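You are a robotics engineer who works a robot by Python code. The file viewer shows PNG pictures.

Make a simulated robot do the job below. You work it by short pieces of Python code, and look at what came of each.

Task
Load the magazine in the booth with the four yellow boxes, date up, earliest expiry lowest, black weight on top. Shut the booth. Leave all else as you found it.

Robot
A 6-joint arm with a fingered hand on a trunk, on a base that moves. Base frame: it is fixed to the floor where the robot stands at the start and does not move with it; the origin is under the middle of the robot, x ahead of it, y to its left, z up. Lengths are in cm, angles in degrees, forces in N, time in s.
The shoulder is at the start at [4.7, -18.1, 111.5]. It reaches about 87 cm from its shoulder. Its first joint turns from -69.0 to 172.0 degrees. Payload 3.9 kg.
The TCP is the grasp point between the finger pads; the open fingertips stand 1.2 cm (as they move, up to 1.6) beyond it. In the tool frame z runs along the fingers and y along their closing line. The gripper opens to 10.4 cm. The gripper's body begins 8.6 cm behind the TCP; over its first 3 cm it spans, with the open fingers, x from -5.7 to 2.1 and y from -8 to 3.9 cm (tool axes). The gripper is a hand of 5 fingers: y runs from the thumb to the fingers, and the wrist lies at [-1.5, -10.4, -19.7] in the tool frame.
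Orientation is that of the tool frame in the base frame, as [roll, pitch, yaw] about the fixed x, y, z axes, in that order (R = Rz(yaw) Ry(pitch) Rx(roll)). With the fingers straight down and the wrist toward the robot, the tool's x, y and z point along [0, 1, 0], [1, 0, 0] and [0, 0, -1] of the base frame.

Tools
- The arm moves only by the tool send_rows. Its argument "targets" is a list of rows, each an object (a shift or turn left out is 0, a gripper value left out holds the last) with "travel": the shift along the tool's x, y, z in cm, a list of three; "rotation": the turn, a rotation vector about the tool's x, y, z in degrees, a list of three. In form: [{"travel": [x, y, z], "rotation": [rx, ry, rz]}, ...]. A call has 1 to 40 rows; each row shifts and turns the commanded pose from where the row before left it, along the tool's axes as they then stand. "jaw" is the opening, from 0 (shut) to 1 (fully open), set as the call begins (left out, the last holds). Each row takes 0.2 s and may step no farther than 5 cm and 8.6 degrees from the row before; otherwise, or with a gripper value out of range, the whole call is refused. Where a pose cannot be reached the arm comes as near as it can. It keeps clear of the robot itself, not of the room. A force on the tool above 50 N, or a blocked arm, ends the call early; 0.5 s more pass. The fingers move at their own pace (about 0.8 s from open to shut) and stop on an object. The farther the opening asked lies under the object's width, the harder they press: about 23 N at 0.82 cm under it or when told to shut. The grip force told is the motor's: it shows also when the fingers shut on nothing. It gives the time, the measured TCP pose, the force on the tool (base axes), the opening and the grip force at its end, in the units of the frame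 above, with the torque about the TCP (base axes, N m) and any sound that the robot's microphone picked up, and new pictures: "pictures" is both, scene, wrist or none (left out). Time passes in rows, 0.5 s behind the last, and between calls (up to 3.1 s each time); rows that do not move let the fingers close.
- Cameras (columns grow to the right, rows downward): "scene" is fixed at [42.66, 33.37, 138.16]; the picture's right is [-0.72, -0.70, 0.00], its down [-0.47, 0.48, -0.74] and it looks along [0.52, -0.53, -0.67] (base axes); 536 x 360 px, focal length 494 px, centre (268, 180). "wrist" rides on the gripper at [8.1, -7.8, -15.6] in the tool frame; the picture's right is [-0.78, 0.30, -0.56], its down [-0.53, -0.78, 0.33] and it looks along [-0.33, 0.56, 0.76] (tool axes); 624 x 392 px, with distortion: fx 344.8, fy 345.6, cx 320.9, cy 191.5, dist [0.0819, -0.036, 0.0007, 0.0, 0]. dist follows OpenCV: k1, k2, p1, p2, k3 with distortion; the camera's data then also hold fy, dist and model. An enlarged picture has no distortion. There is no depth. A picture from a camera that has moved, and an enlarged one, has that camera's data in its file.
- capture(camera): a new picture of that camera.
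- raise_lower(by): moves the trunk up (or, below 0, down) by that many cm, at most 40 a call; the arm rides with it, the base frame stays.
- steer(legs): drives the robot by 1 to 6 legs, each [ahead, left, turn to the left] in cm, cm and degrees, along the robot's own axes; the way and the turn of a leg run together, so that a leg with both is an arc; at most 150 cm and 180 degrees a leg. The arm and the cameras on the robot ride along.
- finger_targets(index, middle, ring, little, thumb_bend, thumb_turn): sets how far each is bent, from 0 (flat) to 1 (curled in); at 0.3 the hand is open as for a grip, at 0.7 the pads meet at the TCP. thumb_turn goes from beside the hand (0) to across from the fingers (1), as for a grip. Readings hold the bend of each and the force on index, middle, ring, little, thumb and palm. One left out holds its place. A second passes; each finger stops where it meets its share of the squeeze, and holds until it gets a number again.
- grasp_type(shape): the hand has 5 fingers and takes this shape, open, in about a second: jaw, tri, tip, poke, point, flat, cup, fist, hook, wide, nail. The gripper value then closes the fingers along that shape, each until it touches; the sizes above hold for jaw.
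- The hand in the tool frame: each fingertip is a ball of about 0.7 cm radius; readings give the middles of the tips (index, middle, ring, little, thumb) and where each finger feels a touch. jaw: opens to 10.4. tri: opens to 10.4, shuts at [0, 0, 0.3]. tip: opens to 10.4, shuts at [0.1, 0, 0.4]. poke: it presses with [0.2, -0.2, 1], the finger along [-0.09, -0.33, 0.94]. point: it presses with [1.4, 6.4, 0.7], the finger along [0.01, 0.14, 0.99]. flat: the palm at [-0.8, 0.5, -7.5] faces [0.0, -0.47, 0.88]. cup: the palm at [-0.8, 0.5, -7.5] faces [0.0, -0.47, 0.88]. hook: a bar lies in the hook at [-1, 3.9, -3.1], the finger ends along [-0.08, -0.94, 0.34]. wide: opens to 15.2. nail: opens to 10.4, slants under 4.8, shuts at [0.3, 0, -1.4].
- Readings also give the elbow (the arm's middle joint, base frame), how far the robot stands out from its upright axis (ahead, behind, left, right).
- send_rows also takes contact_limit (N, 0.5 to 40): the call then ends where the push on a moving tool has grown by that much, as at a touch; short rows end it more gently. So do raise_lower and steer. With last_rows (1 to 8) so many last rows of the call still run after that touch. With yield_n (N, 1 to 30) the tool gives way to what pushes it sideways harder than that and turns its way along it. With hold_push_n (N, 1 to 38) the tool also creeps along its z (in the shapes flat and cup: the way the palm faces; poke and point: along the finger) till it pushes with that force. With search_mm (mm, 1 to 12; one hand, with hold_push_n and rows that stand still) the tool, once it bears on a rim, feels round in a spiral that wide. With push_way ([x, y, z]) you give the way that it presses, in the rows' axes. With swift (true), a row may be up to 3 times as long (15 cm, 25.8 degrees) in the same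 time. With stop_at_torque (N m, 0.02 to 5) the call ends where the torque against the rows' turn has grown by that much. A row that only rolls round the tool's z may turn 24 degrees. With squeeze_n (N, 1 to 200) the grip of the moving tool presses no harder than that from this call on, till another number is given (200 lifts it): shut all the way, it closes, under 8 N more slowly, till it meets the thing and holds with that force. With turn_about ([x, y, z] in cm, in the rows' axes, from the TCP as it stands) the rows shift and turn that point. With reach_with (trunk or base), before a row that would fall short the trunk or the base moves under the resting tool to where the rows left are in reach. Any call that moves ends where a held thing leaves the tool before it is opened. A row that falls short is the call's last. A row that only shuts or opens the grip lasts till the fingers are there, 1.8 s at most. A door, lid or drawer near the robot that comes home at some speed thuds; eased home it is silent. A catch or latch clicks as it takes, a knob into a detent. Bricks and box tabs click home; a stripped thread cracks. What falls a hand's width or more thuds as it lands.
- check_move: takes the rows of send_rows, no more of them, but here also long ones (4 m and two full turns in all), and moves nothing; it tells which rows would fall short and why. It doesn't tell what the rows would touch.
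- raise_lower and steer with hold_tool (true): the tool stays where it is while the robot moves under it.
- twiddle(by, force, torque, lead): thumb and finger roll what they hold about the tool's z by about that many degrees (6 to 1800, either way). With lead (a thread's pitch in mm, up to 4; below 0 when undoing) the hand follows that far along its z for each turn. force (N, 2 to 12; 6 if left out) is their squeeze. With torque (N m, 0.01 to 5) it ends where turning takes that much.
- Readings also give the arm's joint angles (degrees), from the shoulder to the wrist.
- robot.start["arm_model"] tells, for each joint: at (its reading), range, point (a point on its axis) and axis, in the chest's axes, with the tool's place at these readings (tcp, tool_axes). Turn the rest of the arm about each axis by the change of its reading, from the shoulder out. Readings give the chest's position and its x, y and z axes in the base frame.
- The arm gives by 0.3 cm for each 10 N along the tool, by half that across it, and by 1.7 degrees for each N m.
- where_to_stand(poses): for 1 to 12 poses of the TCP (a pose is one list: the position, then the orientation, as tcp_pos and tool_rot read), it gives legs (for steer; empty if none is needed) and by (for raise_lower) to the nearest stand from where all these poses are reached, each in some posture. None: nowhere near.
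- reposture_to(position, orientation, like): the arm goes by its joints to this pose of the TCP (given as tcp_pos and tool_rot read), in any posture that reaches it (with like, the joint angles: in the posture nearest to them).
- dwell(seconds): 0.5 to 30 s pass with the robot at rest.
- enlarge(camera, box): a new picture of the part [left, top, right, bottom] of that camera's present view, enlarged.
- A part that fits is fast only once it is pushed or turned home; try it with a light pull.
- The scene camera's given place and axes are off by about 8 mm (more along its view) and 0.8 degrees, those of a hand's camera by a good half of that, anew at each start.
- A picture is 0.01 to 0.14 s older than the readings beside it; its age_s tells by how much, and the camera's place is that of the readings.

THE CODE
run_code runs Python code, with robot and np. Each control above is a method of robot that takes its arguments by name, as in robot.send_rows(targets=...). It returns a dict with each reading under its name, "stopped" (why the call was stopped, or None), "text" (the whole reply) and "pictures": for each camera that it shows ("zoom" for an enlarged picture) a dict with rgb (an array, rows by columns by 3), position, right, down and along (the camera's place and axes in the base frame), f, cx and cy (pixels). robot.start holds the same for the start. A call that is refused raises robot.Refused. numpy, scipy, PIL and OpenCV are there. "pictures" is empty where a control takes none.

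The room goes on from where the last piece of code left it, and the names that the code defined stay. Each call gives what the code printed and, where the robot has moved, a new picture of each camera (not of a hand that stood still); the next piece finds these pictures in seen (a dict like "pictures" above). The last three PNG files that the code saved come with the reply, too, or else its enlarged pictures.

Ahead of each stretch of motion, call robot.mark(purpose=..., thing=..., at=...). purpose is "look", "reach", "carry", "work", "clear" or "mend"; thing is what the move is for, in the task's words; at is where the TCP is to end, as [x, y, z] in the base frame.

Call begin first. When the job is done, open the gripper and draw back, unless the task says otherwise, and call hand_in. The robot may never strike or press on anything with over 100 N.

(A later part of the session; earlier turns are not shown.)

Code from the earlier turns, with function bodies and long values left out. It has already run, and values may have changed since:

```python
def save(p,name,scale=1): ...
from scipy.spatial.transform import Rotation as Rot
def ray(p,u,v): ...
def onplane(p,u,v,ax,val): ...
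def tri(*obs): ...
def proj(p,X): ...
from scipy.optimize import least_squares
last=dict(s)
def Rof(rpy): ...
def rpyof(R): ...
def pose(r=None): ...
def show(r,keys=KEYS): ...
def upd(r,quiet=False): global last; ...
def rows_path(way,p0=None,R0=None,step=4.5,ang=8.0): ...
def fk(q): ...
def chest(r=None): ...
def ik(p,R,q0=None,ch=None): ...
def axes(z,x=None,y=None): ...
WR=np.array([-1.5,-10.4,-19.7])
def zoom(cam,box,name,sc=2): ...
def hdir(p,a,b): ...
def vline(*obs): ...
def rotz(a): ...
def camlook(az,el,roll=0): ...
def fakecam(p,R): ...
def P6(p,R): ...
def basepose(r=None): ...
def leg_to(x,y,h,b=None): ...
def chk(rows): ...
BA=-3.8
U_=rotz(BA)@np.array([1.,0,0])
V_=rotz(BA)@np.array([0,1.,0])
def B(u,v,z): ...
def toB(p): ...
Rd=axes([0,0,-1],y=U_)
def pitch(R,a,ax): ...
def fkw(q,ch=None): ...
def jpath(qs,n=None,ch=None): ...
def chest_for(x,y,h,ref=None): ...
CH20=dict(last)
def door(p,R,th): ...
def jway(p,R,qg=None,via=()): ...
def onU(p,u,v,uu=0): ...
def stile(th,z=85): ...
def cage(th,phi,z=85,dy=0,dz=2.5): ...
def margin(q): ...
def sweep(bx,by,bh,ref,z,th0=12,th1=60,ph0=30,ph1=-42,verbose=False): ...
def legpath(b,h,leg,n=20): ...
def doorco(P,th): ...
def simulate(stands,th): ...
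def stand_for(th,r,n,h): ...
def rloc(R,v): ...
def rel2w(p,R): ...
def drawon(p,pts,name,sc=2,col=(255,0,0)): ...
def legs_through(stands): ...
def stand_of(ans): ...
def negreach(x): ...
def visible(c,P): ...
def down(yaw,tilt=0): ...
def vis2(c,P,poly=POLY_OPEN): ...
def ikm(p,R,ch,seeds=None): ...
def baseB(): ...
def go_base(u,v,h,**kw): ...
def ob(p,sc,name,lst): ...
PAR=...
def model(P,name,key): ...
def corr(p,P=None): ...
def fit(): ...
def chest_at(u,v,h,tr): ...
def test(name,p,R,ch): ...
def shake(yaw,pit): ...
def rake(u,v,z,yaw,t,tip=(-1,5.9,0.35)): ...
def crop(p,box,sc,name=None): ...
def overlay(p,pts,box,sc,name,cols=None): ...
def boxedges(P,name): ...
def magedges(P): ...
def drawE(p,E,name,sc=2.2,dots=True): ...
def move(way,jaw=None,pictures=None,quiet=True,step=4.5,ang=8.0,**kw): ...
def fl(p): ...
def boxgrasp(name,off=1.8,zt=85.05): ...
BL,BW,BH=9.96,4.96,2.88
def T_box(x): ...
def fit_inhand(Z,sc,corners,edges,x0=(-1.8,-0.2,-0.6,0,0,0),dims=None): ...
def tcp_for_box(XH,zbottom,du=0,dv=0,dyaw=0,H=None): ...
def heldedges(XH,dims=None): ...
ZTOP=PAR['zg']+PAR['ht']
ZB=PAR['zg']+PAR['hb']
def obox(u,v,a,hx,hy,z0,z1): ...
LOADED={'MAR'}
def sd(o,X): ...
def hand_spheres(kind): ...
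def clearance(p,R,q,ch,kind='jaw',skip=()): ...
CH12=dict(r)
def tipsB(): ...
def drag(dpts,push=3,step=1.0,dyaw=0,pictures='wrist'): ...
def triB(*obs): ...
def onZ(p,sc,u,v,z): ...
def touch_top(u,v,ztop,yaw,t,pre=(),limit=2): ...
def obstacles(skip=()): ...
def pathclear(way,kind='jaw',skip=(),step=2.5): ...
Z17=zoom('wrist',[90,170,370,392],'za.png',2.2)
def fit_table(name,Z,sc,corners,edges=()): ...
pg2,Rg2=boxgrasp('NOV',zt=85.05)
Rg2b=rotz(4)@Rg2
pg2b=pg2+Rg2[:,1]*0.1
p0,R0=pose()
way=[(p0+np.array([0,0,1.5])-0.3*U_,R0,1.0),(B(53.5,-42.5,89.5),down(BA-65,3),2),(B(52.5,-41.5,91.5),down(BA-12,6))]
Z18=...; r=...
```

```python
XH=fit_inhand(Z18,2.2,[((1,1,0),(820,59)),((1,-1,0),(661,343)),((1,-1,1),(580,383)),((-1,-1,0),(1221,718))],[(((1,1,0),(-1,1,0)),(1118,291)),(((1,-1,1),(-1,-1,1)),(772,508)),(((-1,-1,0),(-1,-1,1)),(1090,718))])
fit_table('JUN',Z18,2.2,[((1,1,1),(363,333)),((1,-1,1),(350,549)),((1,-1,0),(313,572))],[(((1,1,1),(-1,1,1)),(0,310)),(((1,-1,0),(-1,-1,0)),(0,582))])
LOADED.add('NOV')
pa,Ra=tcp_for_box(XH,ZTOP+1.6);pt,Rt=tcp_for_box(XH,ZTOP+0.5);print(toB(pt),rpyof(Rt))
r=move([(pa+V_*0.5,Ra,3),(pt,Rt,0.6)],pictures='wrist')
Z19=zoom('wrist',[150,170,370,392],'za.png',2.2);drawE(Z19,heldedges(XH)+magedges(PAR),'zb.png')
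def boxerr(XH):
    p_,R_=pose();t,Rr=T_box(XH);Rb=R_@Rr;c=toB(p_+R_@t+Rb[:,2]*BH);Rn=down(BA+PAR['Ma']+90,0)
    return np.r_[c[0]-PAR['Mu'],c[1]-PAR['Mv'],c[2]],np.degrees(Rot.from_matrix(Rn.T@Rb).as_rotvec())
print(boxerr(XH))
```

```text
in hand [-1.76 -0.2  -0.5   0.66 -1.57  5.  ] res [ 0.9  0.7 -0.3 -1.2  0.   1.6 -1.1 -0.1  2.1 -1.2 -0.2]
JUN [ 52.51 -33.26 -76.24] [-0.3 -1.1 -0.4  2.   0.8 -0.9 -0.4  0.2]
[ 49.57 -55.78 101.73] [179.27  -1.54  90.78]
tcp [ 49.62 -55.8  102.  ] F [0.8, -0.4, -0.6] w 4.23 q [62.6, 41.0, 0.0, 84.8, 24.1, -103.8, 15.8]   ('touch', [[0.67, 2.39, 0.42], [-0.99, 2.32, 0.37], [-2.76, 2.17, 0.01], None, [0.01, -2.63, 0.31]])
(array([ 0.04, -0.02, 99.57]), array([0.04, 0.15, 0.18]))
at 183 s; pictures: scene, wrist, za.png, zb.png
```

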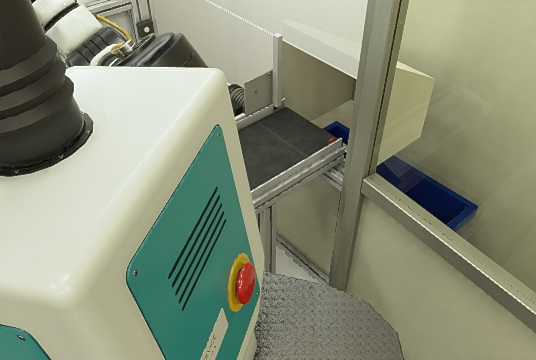

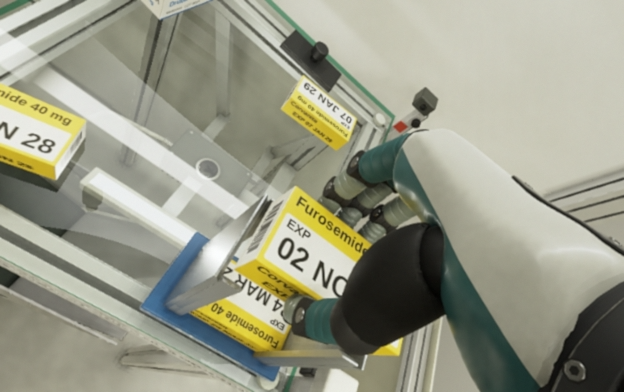

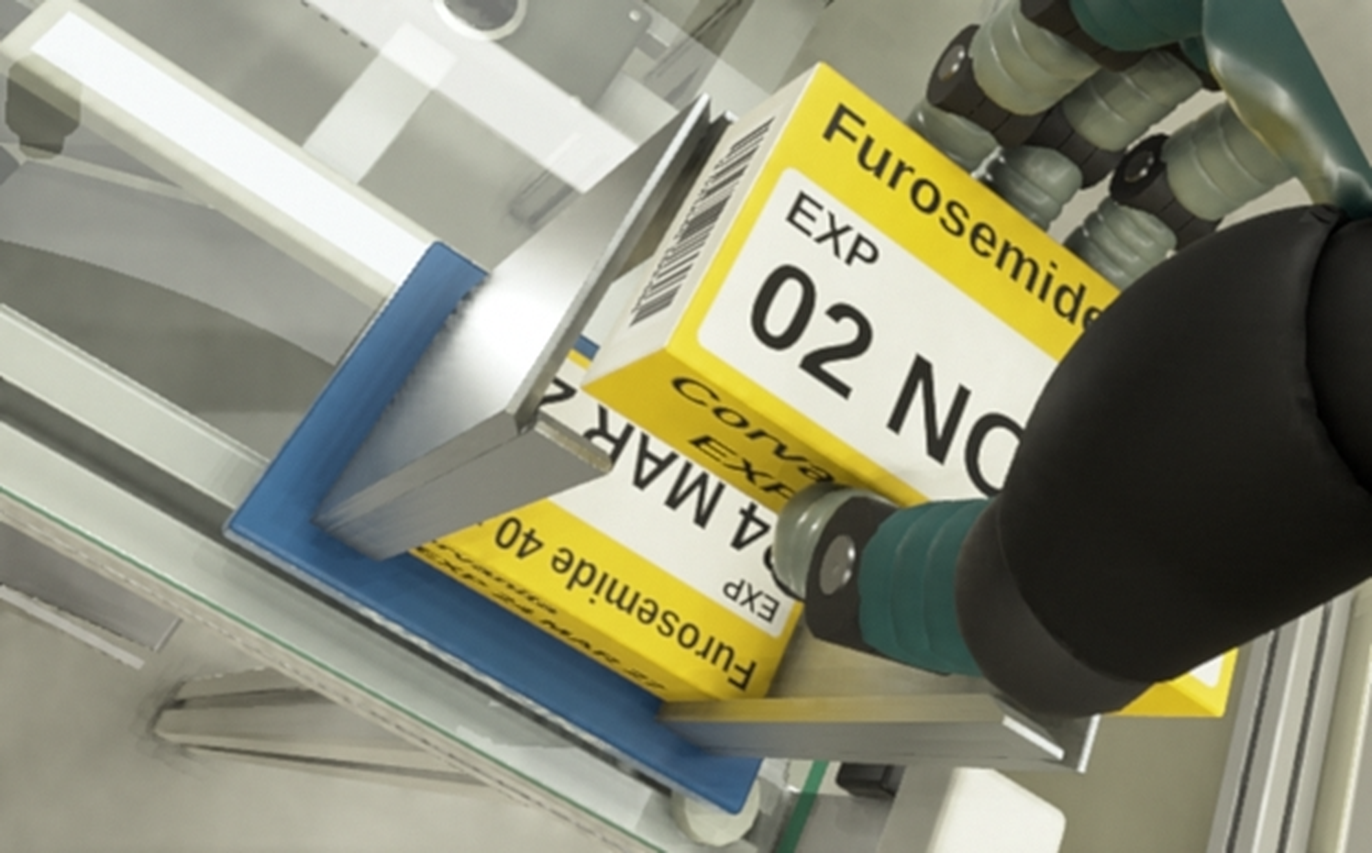

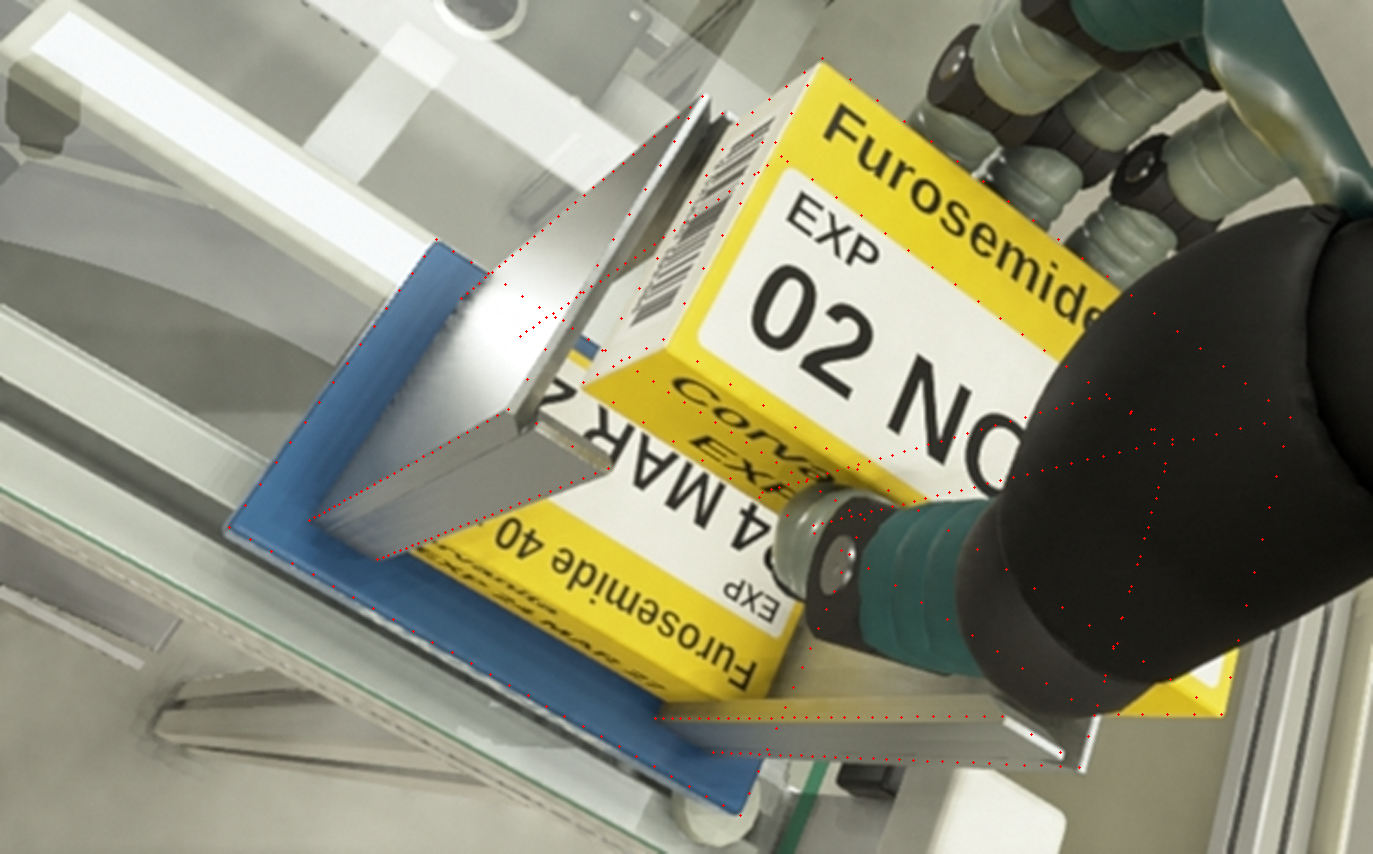

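```python
def insert(XH,zrest,H=None):
    way=[tcp_for_box(XH,ZTOP-1.3,H=H)+(0.35,)]
    if zrest+0.8<ZTOP-1.3: way.append(tcp_for_box(XH,zrest+0.8,H=H)+(0.5,))
    way.append(tcp_for_box(XH,zrest-0.5,H=H)+(0.2,))
    r=move(way,contact_limit=3.5,pictures='wrist');print(boxerr(XH),'rest',zrest,r['finger forces']);return r
def release_up(h,jaw=0.6):
    p0,R0=pose()
    r=upd(robot.send_rows(targets=[{'travel':[0,0,0]}],jaw=jaw),True);print(r['width'],r['finger forces'],r['contact_force'])
    p0,R0=pose();return move([(np.r_[p0[:2],h],R0,0.5)],contact_limit=3,pictures='wrist')
r=insert(XH,ZB+BH)
if abs(boxerr(XH)[0][2]-(ZB+BH))<0.45:
    robot.mark(purpose='clear',thing='yellow box 02 NOV 27',at=fl(np.r_[pose()[0][:2],101]))
    r=release_up(101)
    W20=r['pictures']['wrist'];drawE(W20,magedges(PAR)+boxedges(PAR,'JUN'),'w1.png')
```

```text
tcp [ 49.6  -55.77  92.76] F [0.7, -0.4, -1.0] w 4.26 q [46.8, 43.7, 0.0, 89.1, 28.1, -92.5, 21.6] stopped in row 22: the force on the tool changed by as much as was asked; the commanded pose now lies on the row's line, as far along as the tool got  ('touch', [[0.76, 2.43, 0.41], [-1.1, 2.28, 0.37], [-2.63, 2.11, 0.01], None, [0.01, -2.65, 0.34]])
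(array([ 0.03,  0.01, 90.34]), array([ 0.01, -0.14, -0.02])) rest 87.36000892738723 [5.9, 3.1, 1.5, 0.1, 9.8, 0.0]
at 188 s; pictures: scene, wrist
```

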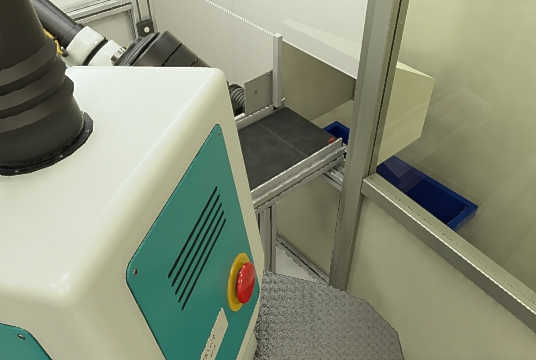

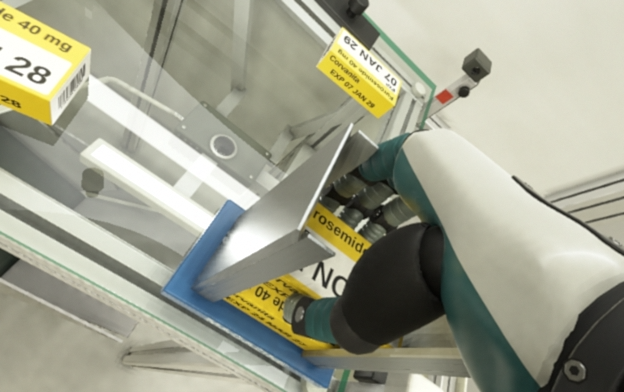

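```python
way=[tcp_for_box(XH,90.25,dv=0.14)+(0.1,),tcp_for_box(XH,ZB+BH-0.5,dv=0.14)+(0.2,)]
r=move(way,contact_limit=3.5,pictures='wrist');print(boxerr(XH),r['finger forces'],r['wrist_torque'])
drawE(r['pictures']['wrist'],heldedges(XH)+magedges(PAR),'w1.png')
```

```text
tcp [ 49.49 -55.77  89.74] F [2.5, 0.5, 1.4] w 4.22 q [42.8, 43.6, 0.0, 88.8, 28.1, -88.4, 22.5] stopped in row 19: the force on the tool changed by as much as was asked; the commanded pose now lies on the row's line, as far along as the tool got  ('touch', [[0.57, 2.39, 0.35], [-1.19, 2.22, 0.31], [-2.7, 2.16, 0.02], None, [-0.07, -2.59, 0.29]])
(array([-0.09, -0.  , 87.32]), array([ 0.01, -0.14, -0.02])) [5.8, 3.3, 1.6, 0.1, 9.7, 0.0] [0.01, 0.05, -0.06]
at 193 s; pictures: scene, wrist, w1.png
```

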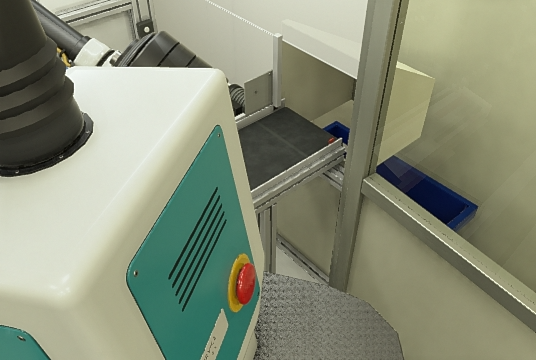

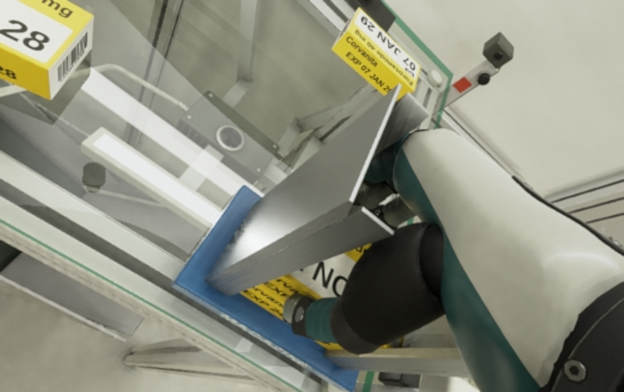

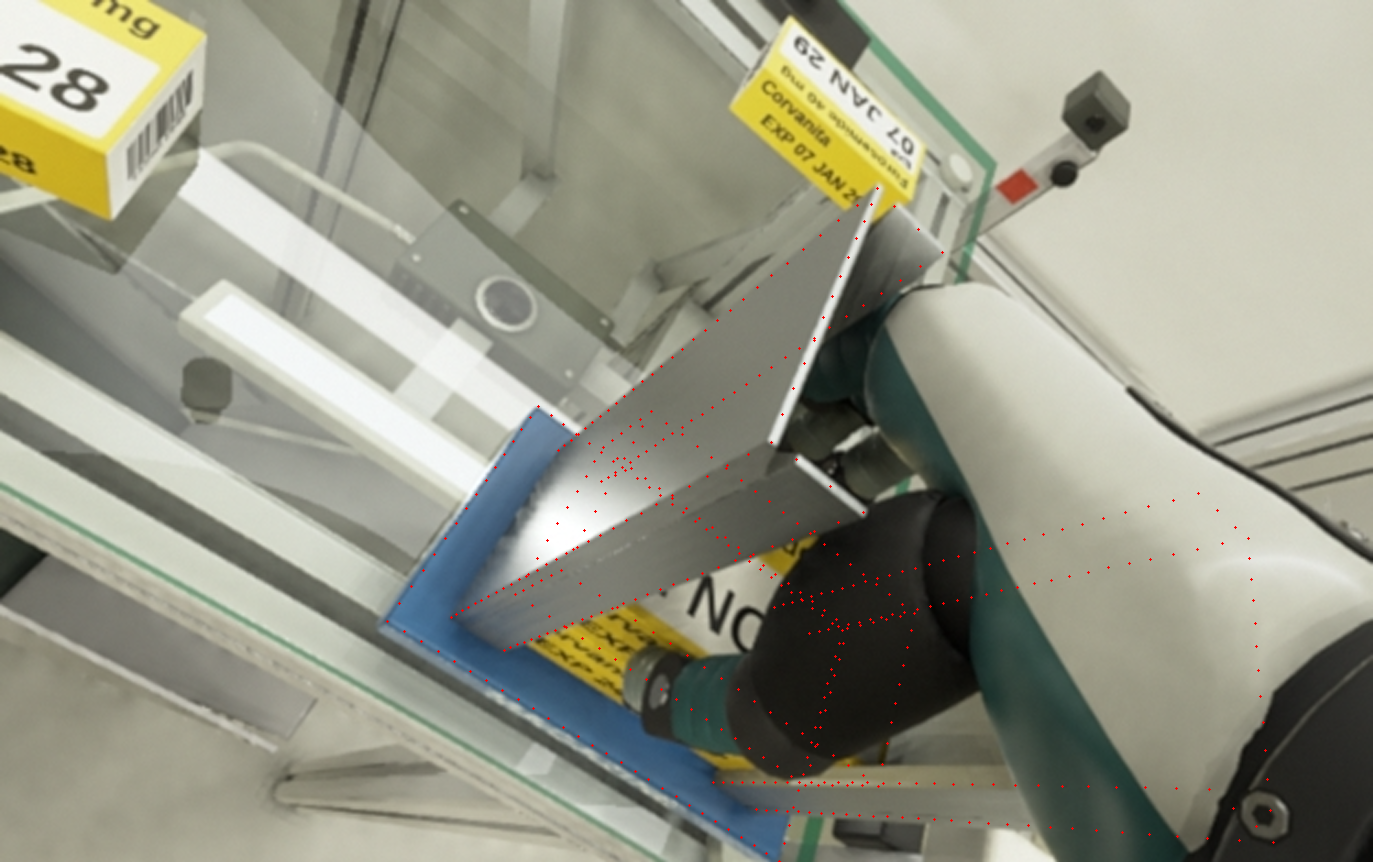

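```python
robot.mark(purpose='clear',thing='yellow box 02 NOV 27',at=fl(np.r_[pose()[0][:2],101]))
r=release_up(101)
W20=r['pictures']['wrist'];drawE(W20,magedges(PAR)+boxedges(PAR,'JUN'),'w1.png')
if r['stopped'] is None:
    pg3,Rg3=boxgrasp('JUN',off=1.9,zt=85.15)
    way=[(B(51,-41,102),down(BA+10,0),4),(pg3+np.array([0,0,10]),Rg3,4),(pg3+np.array([0,0,3.5]),Rg3,3)]
    if pathclear(way,skip=('JUN',))>0.3:
        robot.mark(purpose='reach',thing='yellow box 19 JUN 28',at=fl(pg3))
        r=move(way,jaw=0.68,pictures='wrist')
        Z21=zoom('wrist',[130,150,430,392],'za.png',2.2);drawE(Z21,boxedges(PAR,'JUN'),'za.png')
```

```text
6.33 [0.1, 0.0, 0.1, 0.1, 0.0, 0.1] [-1.2, 0.4, -0.1]
tcp [ 49.59 -55.88 100.94] F [0.0, 0.8, -0.2] w 6.32 q [60.5, 41.6, 0.0, 85.8, 24.9, -102.6, 16.3]   
clear (4.1, 'mag', 39, [49.9, -52.2, 101.2]) ik err 0.0 J6 min -103
tcp [ 52.05 -31.13  88.65] F [-1.0, 0.5, 1.0] w 7.22 q [66.0, 8.1, 0.0, 60.2, -3.5, -81.6, 12.3]
at 201 s; pictures: scene, wrist, w1.png, za.png
```

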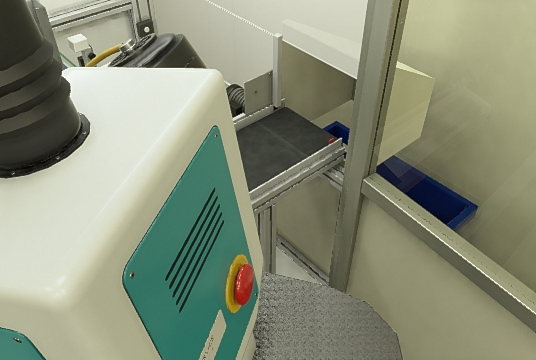

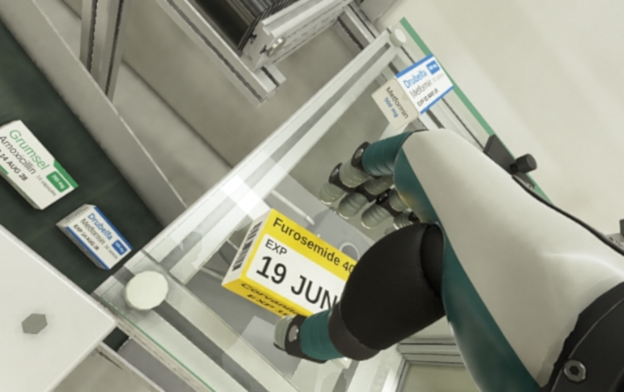

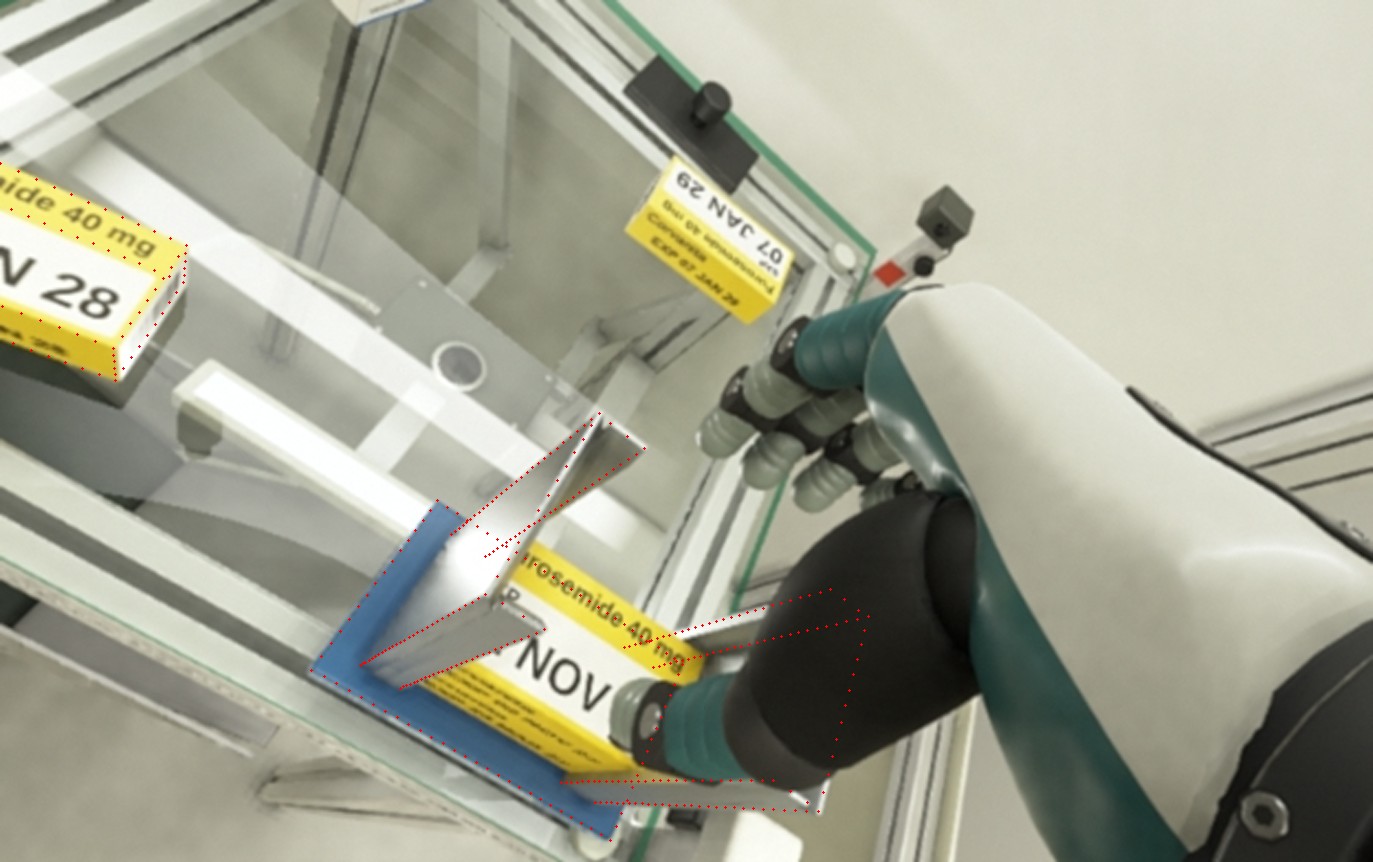

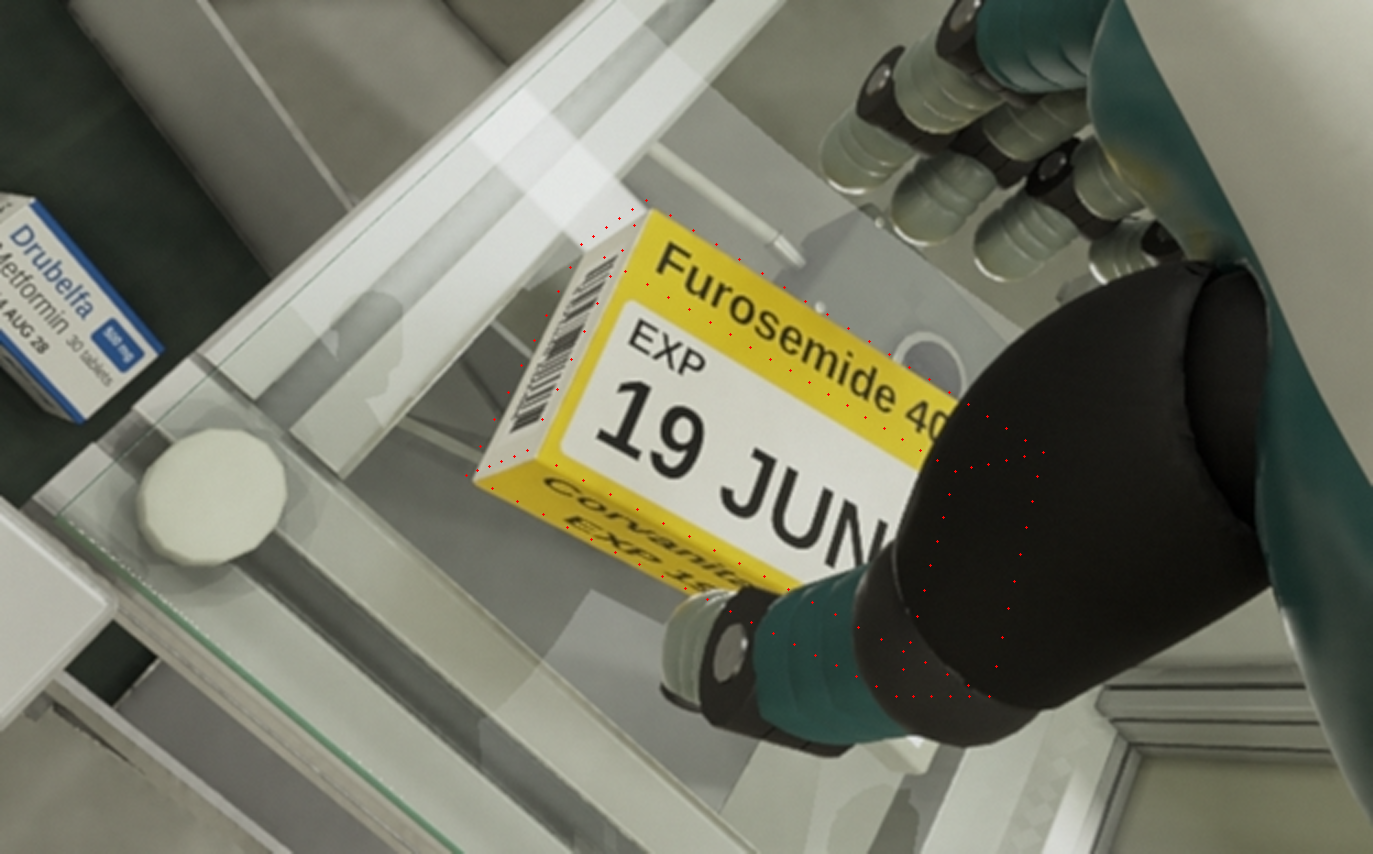

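```python
fit_table('JUN',Z21,2.2,[((-1,1,1),(651,208)),((-1,-1,1),(535,458)),((-1,-1,0),(473,481))],[(((-1,1,1),(1,1,1)),(955,400)),(((-1,-1,0),(1,-1,0)),(692,596))])
pg3,Rg3=boxgrasp('JUN',off=1.95,zt=85.15)
r=move([(pg3,Rg3,1.3)])
r=upd(robot.send_rows(targets=[{'travel':[0,0,0]}]*3,jaw=0.0,squeeze_n=10),True)
print(r['width'],r['finger forces'],r.get('touch'))
p0,R0=pose();LOADED.add('JUN')
way=[(p0+np.array([0,0,2]),R0,1.5),(B(51.5,-35,97),down(BA+9,0),3.5),(B(50.5,-43,103),down(BA+4,0),3.5),(B(49.7,-55.3,103),down(BA+1,0),3.5)]
if 4.1<r['width']<5.3 and pathclear(way)>0.5:
    robot.mark(purpose='carry',thing='yellow box 19 JUN 28',at=fl(B(49.7,-55.7,92.7)))
    r=move(way,pictures='wrist')
    Z22=zoom('wrist',[150,170,370,392],'za.png',2.2)
```

```text
JUN [ 52.48 -33.43 -76.34] [ 1.4 -0.7 -0.8  0.2 -0.6  1.   0.3  0.5]
tcp [ 51.97 -31.67  85.25] F [0.3, -0.5, 0.0] w 7.22 q [62.7, 8.6, 0.0, 59.5, -2.8, -77.9, 12.6]   
4.06 [5.3, 3.5, 1.3, 0.0, 10.2, 0.0] [[0.6, 2.16, 0.44], [-1.15, 2.06, 0.45], [-2.89, 2.02, -0.04], None, [0.15, -2.78, 0.29]]
at 204 s; pictures: scene, wrist
```

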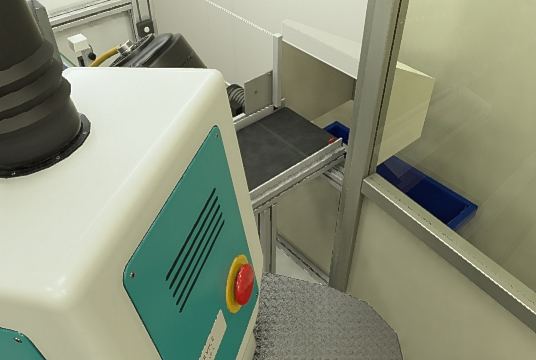

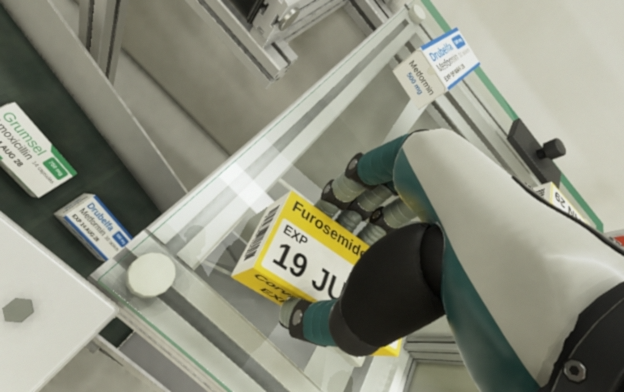

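```python
if pathclear(way)>0.5:
    robot.mark(purpose='carry',thing='yellow box 19 JUN 28',at=fl(B(49.7,-55.7,92.7)))
    r=move(way[:-1]+[(B(49.7,-55.5,102.6),down(BA+1,0),3)],pictures='wrist')
    Z22=zoom('wrist',[150,170,370,392],'za.png',2.2)
```

```text
clear (4.7, 'shelf', 39, [52.0, -31.7, 86.3]) ik err 0.0 J6 min -106
tcp [ 49.59 -55.55 102.52] F [0.8, -0.3, -0.9] w 4.09 q [65.5, 37.7, 0.0, 82.6, 17.3, -106.0, 15.0]   ('touch', [[0.55, 2.16, 0.4], [-1.14, 2.08, 0.43], [-2.86, 1.98, -0.06], None, [0.03, -2.95, 0.27]])
at 207 s; pictures: scene, wrist, za.png
```

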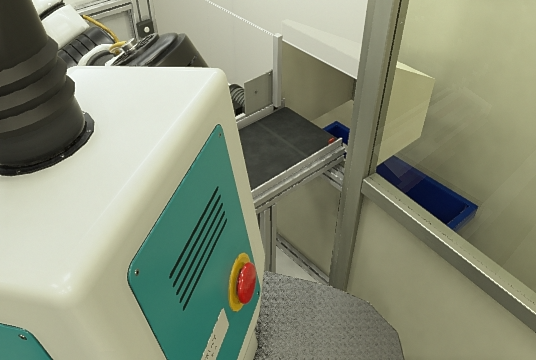

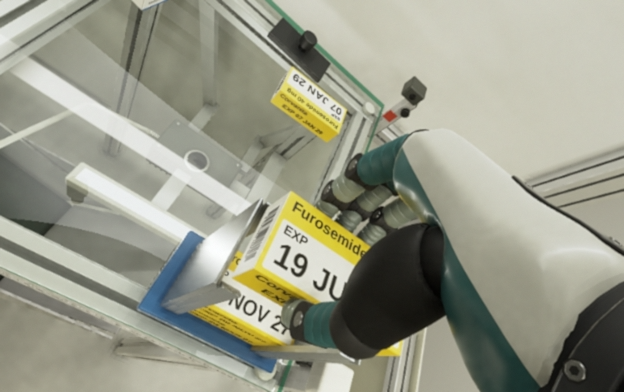

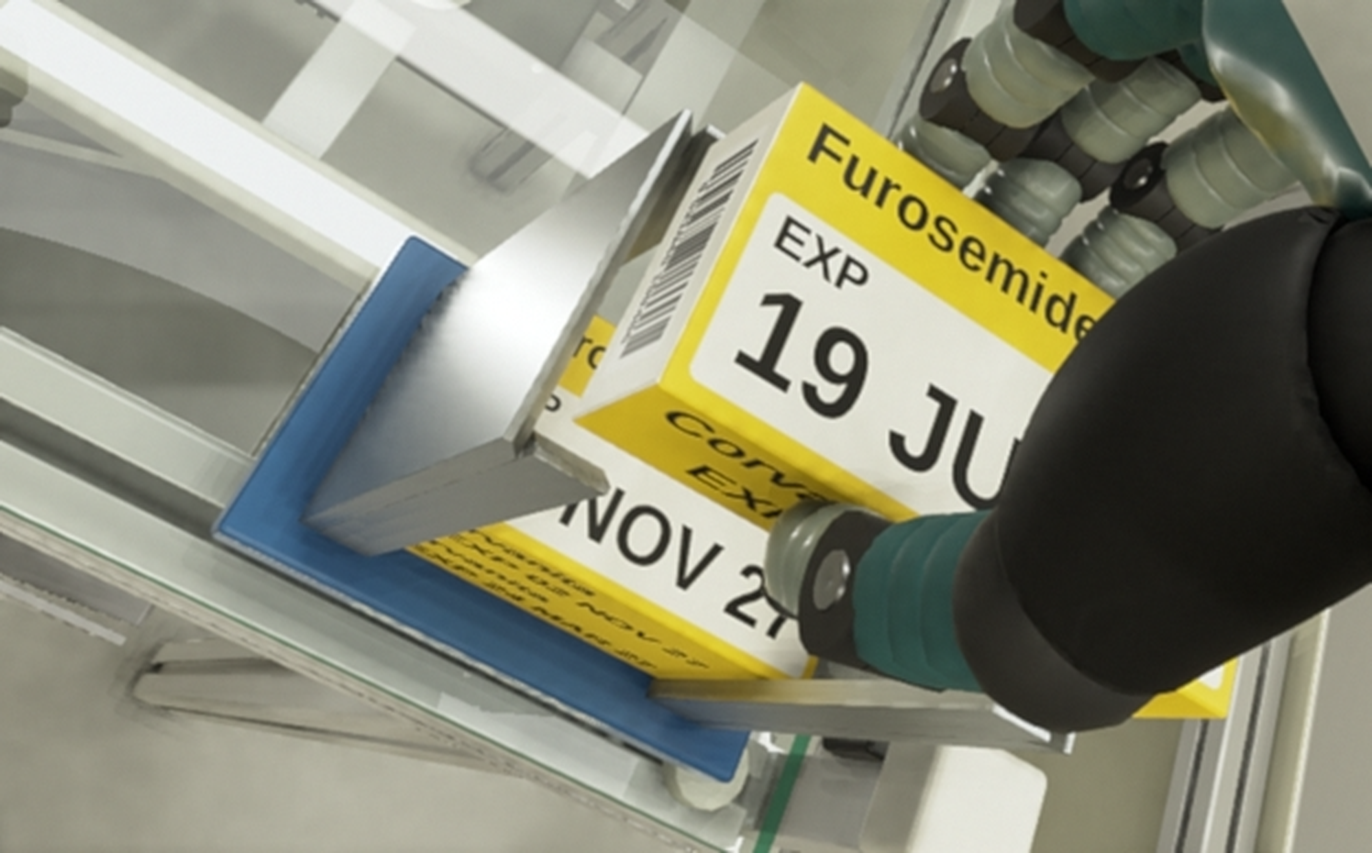

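```python
XH=fit_inhand(Z22,2.2,[((1,1,0),(802,82)),((1,-1,0),(658,386)),((1,-1,1),(575,420)),((-1,-1,0),(1226,716))],[(((1,1,0),(-1,1,0)),(1115,299)),(((1,-1,1),(-1,-1,1)),(768,529)),(((-1,-1,0),(-1,-1,1)),(1133,717))])
print('mag check',(proj(corr(Z22),[model(PAR,'M',k) for k in[('web',-1,1),('web',-1,-1),('bt',-1,-1),('bt',1,-1)]])+.5)*2.2-.5,'seen (687,111) (511,446) (219,532) (728,781)')
print(boxerr(XH))
def insert(XH,zrest,H=None,dv=0.08):
    way=[tcp_for_box(XH,ZTOP+0.3,H=H,dv=dv)+(0.5,),tcp_for_box(XH,ZTOP-1.3,H=H,dv=dv)+(0.35,)]
    if zrest+0.8<ZTOP-1.3: way.append(tcp_for_box(XH,zrest+0.8,H=H,dv=dv)+(0.5,))
    way.append(tcp_for_box(XH,zrest-0.5,H=H,dv=dv)+(0.2,))
    r=move(way,contact_limit=3.5,pictures='wrist');print(boxerr(XH),'rest',zrest,r['finger forces']);return r
r=insert(XH,ZB+2*BH)
if abs(boxerr(XH)[0][2]-(ZB+2*BH))<0.4:
    robot.mark(purpose='clear',thing='yellow box 19 JUN 28',at=fl(np.r_[pose()[0][:2],101.5]))
    r=release_up(101.5)
    W23=r['pictures']['wrist'];drawE(W23,magedges(PAR)+boxedges(PAR,'JAN'),'w1.png')
    Z23=zoom('wrist',[250,10,410,160],'za.png',2.2)
```

```text
in hand [-1.76 -0.36 -0.48  0.6  -1.08  1.66] res [ 1.4  0.4 -0.8 -1.4  0.   1.7 -0.5  0.4  0.9 -1.  -1.2]
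mag check [[689.31 114.88]
 [512.66 439.85]
 [223.06 531.4 ]
 [734.36 783.46]] seen (687,111) (511,446) (219,532) (728,781)
(array([ -0.27,   0.2 , 100.12]), array([ 0.68, -1.09, -0.07]))
tcp [ 49.93 -55.81  92.78] F [0.3, 1.2, 0.9] w 4.12 q [48.8, 41.4, 0.0, 86.9, 23.4, -93.7, 22.4] stopped in row 28: the force on the tool changed by as much as was asked; the commanded pose now lies on the row's line, as far along as the tool got  ('touch', [[0.55, 2.13, 0.4], [-1.06, 2.06, 0.43], [-2.69, 2.0, -0.02], [-5.61, 2.62, -6.07], [0.0, -2.83, 0.33]])
(array([ 0.09, -0.03, 90.35]), array([ 0.11, -0.27,  0.13])) rest 90.24000892738724 [5.5, 4.2, 0.8, 1.0, 10.4, 0.1]
6.31 [0.0, 0.0, 0.0, 0.0, 0.1, 0.0] [-0.1, 0.6, 0.3]
tcp [ 49.81 -55.88 101.67] F [-0.6, 0.6, -0.1] w 6.29 q [63.2, 39.2, 0.0, 83.5, 19.6, -104.0, 16.8]
at 219 s; pictures: scene, wrist, w1.png, za.png
```

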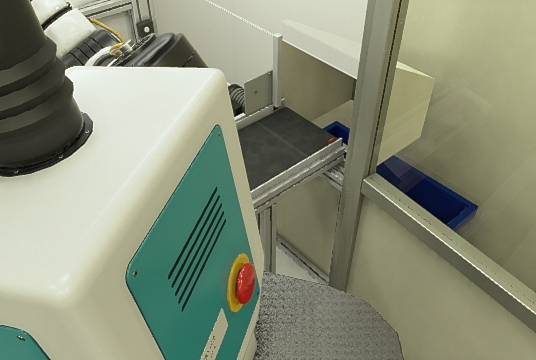

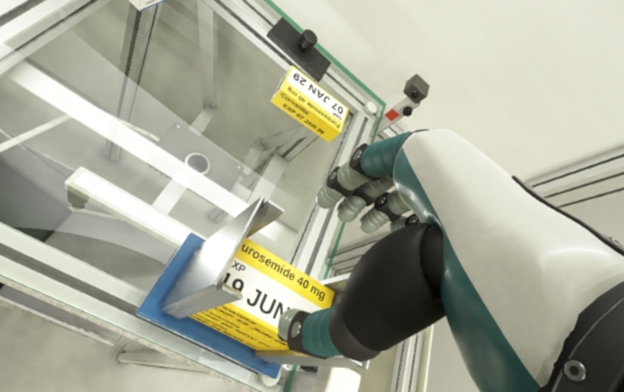

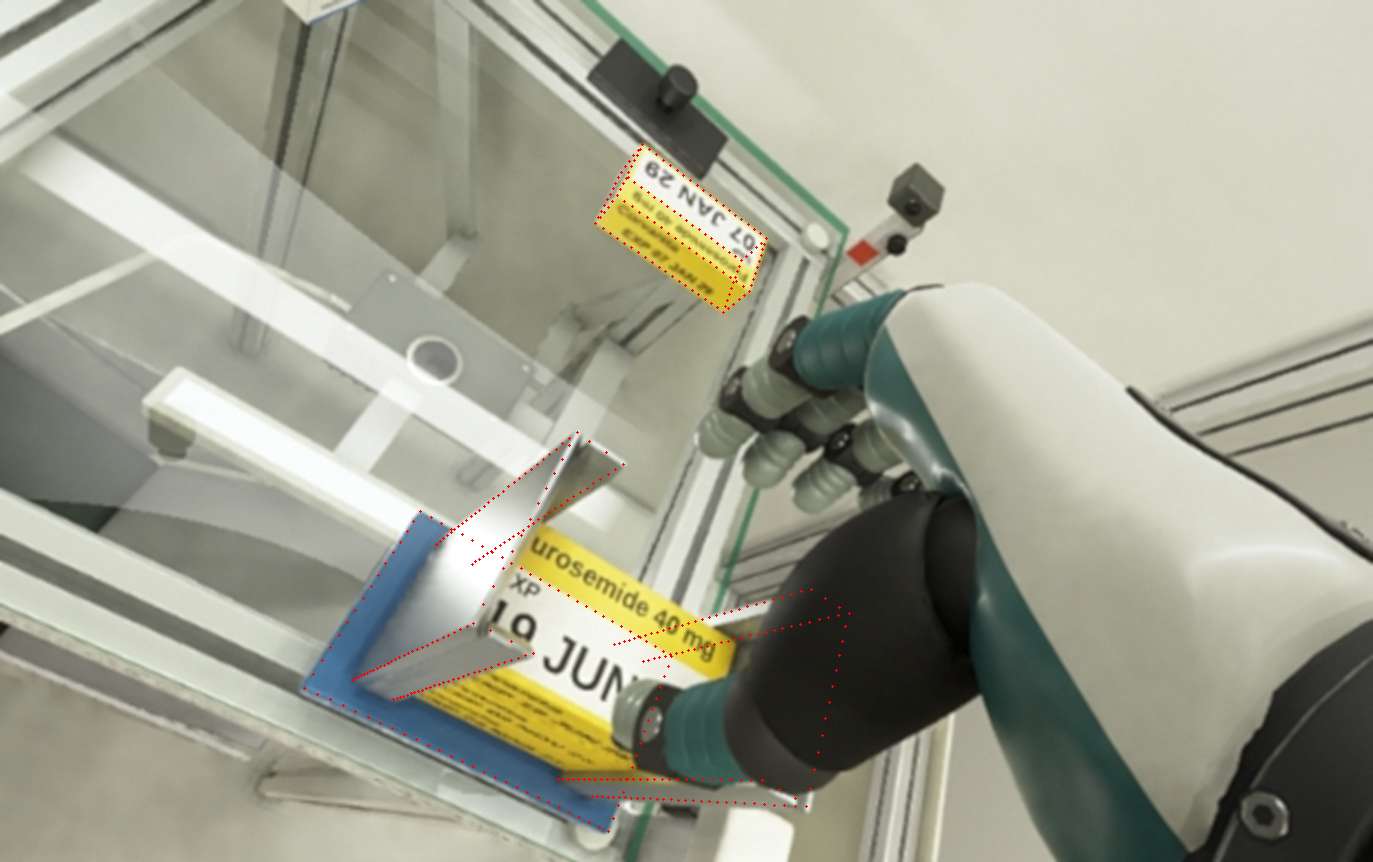

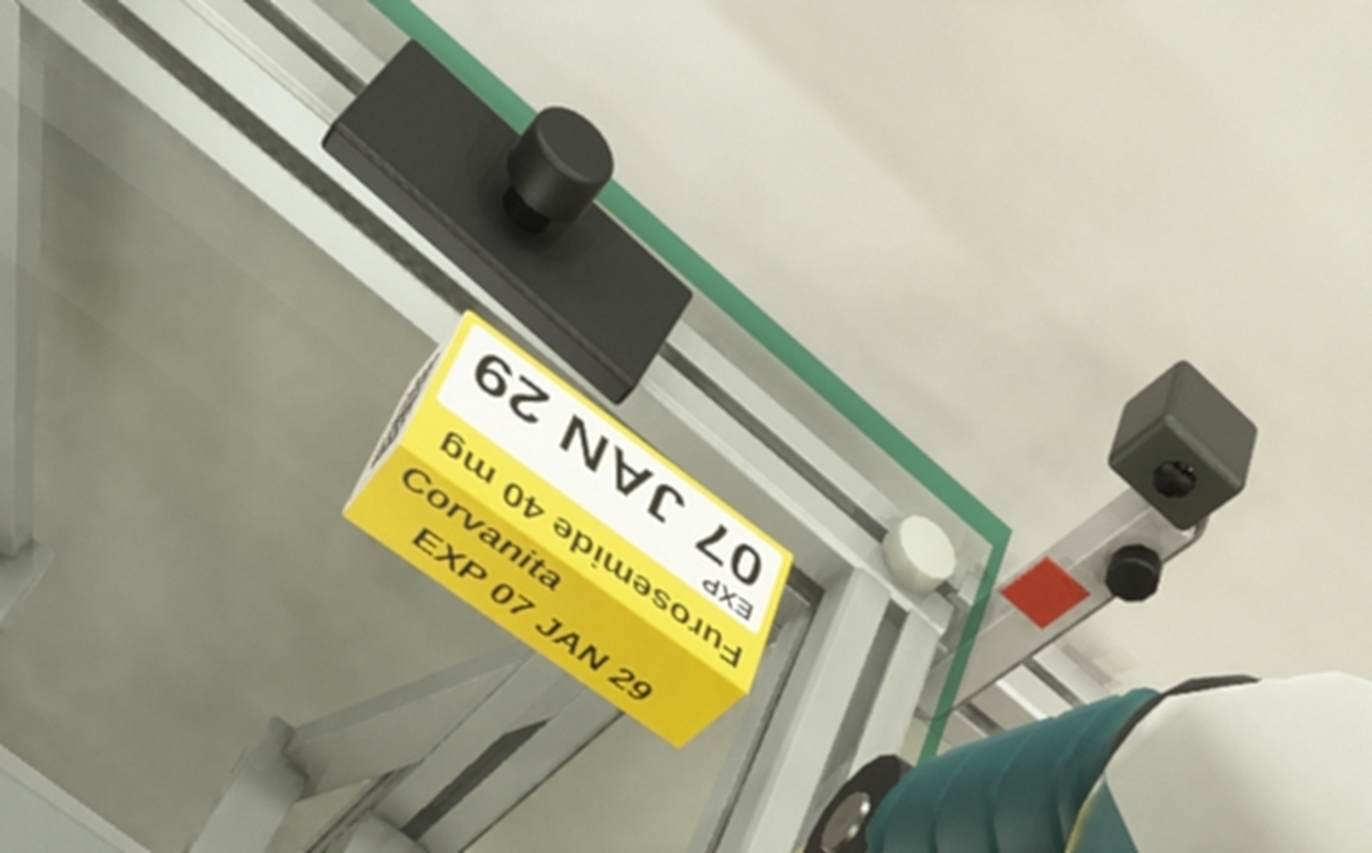

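```python
print(baseB())
found=set()
for v in(-20,-28,-36,-44,-52,-60):
    for u in(79,80.5,81.5,82.5,83.5):
        o=stand_of(robot.where_to_stand(poses=[P6(B(u,v,88),pitch(Rd,-60,V_))]))
        if o: found.add(tuple(float(x) for x in o));print(v,u,tuple(float(x) for x in o))
        else: break
```

```text
[-26.67 -40.63  31.95]
-36 79 (-26.7, -40.6, 47.0, -20.0)
-44 79 (-26.7, -40.6, 47.0, -20.0)
at 219 s; pictures: scene, wrist
```

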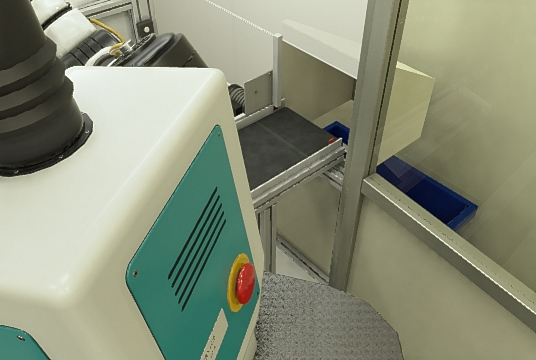

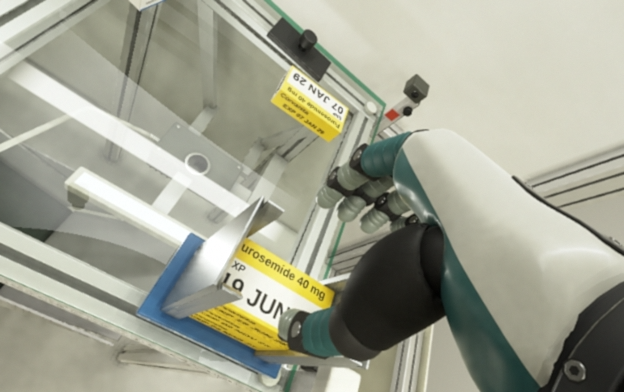

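```python
def trunkstate(r):
    b,h=basepose(r);cp,cR=chest(r);l=rotz(-h)@(cp-np.r_[b,0]);return l,np.degrees(np.arcsin(-cR[2,0])),r['trunk travel left (down, up)'][0]
TS=[trunkstate(x) for x in(last,CH12,CH20)];print(TS)
trs=[0,-12,-19.8];PF=[np.polyfit(trs,[t[0][0] for t in TS],2),np.polyfit(trs,[t[0][2] for t in TS],2),np.polyfit(trs,[t[1] for t in TS],2)]
def chest_at(u,v,h,tr):
    f,z,pi=[np.polyval(c,tr) for c in PF];M=rotz(h+BA)
    return B(u,v,0)+M@np.array([f,0.1,z]),M@Rot.from_euler('y',pi,degrees=True).as_matrix()
def maxu(ch,tip,v,t,yaw,z=84.5):
    lo,hi=78,92;qb=None
    for _ in range(8):
        m=(lo+hi)/2;q,e,_=ik(*rake(m,v,z,yaw,t,tip),[100,45,0,30,0,-20,10],ch)
        if e<0.02: lo=m;qb=q
        else: hi=m
    return lo,qb
for tip in[(-1.1,9.2,-0.6)]:
  for st_ in[(-25.3,-37,50,-16),(-25.3,-40,58,-16),(-25.3,-40,58,-19),(-25.3,-40,58,-13),(-25.3,-42,64,-16)]:
    ch=chest_at(*st_)
    for t,yaw in[(27,-8),(30,-8)]:
        m,q=maxu(ch,tip,-47.5,t,yaw)
        if q is None: print(st_,'none');continue
        p,R=rake(m,-47.5,84.5,yaw,t,tip);print(st_,t,yaw,'max u',round(m,2),q.round(),clearance(p,R,q,ch,'rake',('W','knob','JAN')),'wrist',toB(p+R@WR),'sh',toB(fkw(q,ch)[2][1]))
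```

```text
[(array([  0.86,  -0.66, 111.79]), np.float64(8.343070008679907), -22.4), (array([ 5.62, -0.52, 98.6 ]), np.float64(18.765764875803665), -10.3), (array([ 9.84,  0.04, 89.21]), np.float64(27.72963926008082), -2.5)]
(-25.3, -37, 50, -16) 27 -8 max u 85.27 [102.  49.   0.  12.  -9. -32.  20.] (1.6, 'shelf', 39) wrist [ 59.34 -44.26  92.62] sh [ -4.43 -39.95  92.49]
(-25.3, -37, 50, -16) 30 -8 max u 85.66 [101.  49.   0.  10. -12. -27.  23.] (1.2, 'shelf', 39) wrist [ 59.33 -44.2   91.24] sh [ -4.43 -39.95  92.49]
(-25.3, -40, 58, -16) 27 -8 max u 85.49 [ 98.  57.   0.  14.  -5. -33.  20.] (1.6, 'shelf', 39) wrist [ 59.56 -44.26  92.62] sh [ -4.23 -40.02  92.49]
(-25.3, -40, 58, -16) 30 -8 max u 85.88 [ 97.  57.   0.  12.  -8. -28.  24.] (1.2, 'shelf', 39) wrist [ 59.55 -44.2   91.24] sh [ -4.23 -40.02  92.49]
(-25.3, -40, 58, -19) 27 -8 max u 86.09 [108.  58.   0.  14.  -7. -37.  15.] (1.6, 'shelf', 39) wrist [ 60.16 -44.26  92.62] sh [ -3.38 -38.66  88.62]
(-25.3, -40, 58, -19) 30 -8 max u 86.59 [109.  58.   0.  11. -10. -31.  18.] (1.2, 'shelf', 39) wrist [ 60.26 -44.2   91.24] sh [ -3.38 -38.66  88.62]
(-25.3, -40, 58, -13) 27 -8 max u 84.67 [ 88.  56.   0.  14.  -5. -30.  26.] (1.6, 'shelf', 39) wrist [ 58.74 -44.26  92.62] sh [ -5.02 -41.28  96.26]
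(-25.3, -40, 58, -13) 30 -8 max u 84.95 [ 86.  56.   0.  13.  -8. -25.  30.] (1.2, 'shelf', 39) wrist [ 58.62 -44.2   91.24] sh [ -5.02 -41.28  96.26]
(-25.3, -42, 64, -16) 27 -8 max u 85.44 [ 97.  63.   0.  12.  -4. -32.  21.] (1.6, 'shelf', 39) wrist [ 59.5  -44.26  92.62] sh [ -4.34 -39.82  92.49]
(-25.3, -42, 64, -16) 30 -8 max u 85.77 [ 90.  64.   0.  15.  -2. -30.  25.] (1.2, 'shelf', 39) wrist [ 59.44 -44.2   91.24] sh [ -4.34 -39.82  92.49]
at 219 s; pictures: none, as the robot has not moved
```

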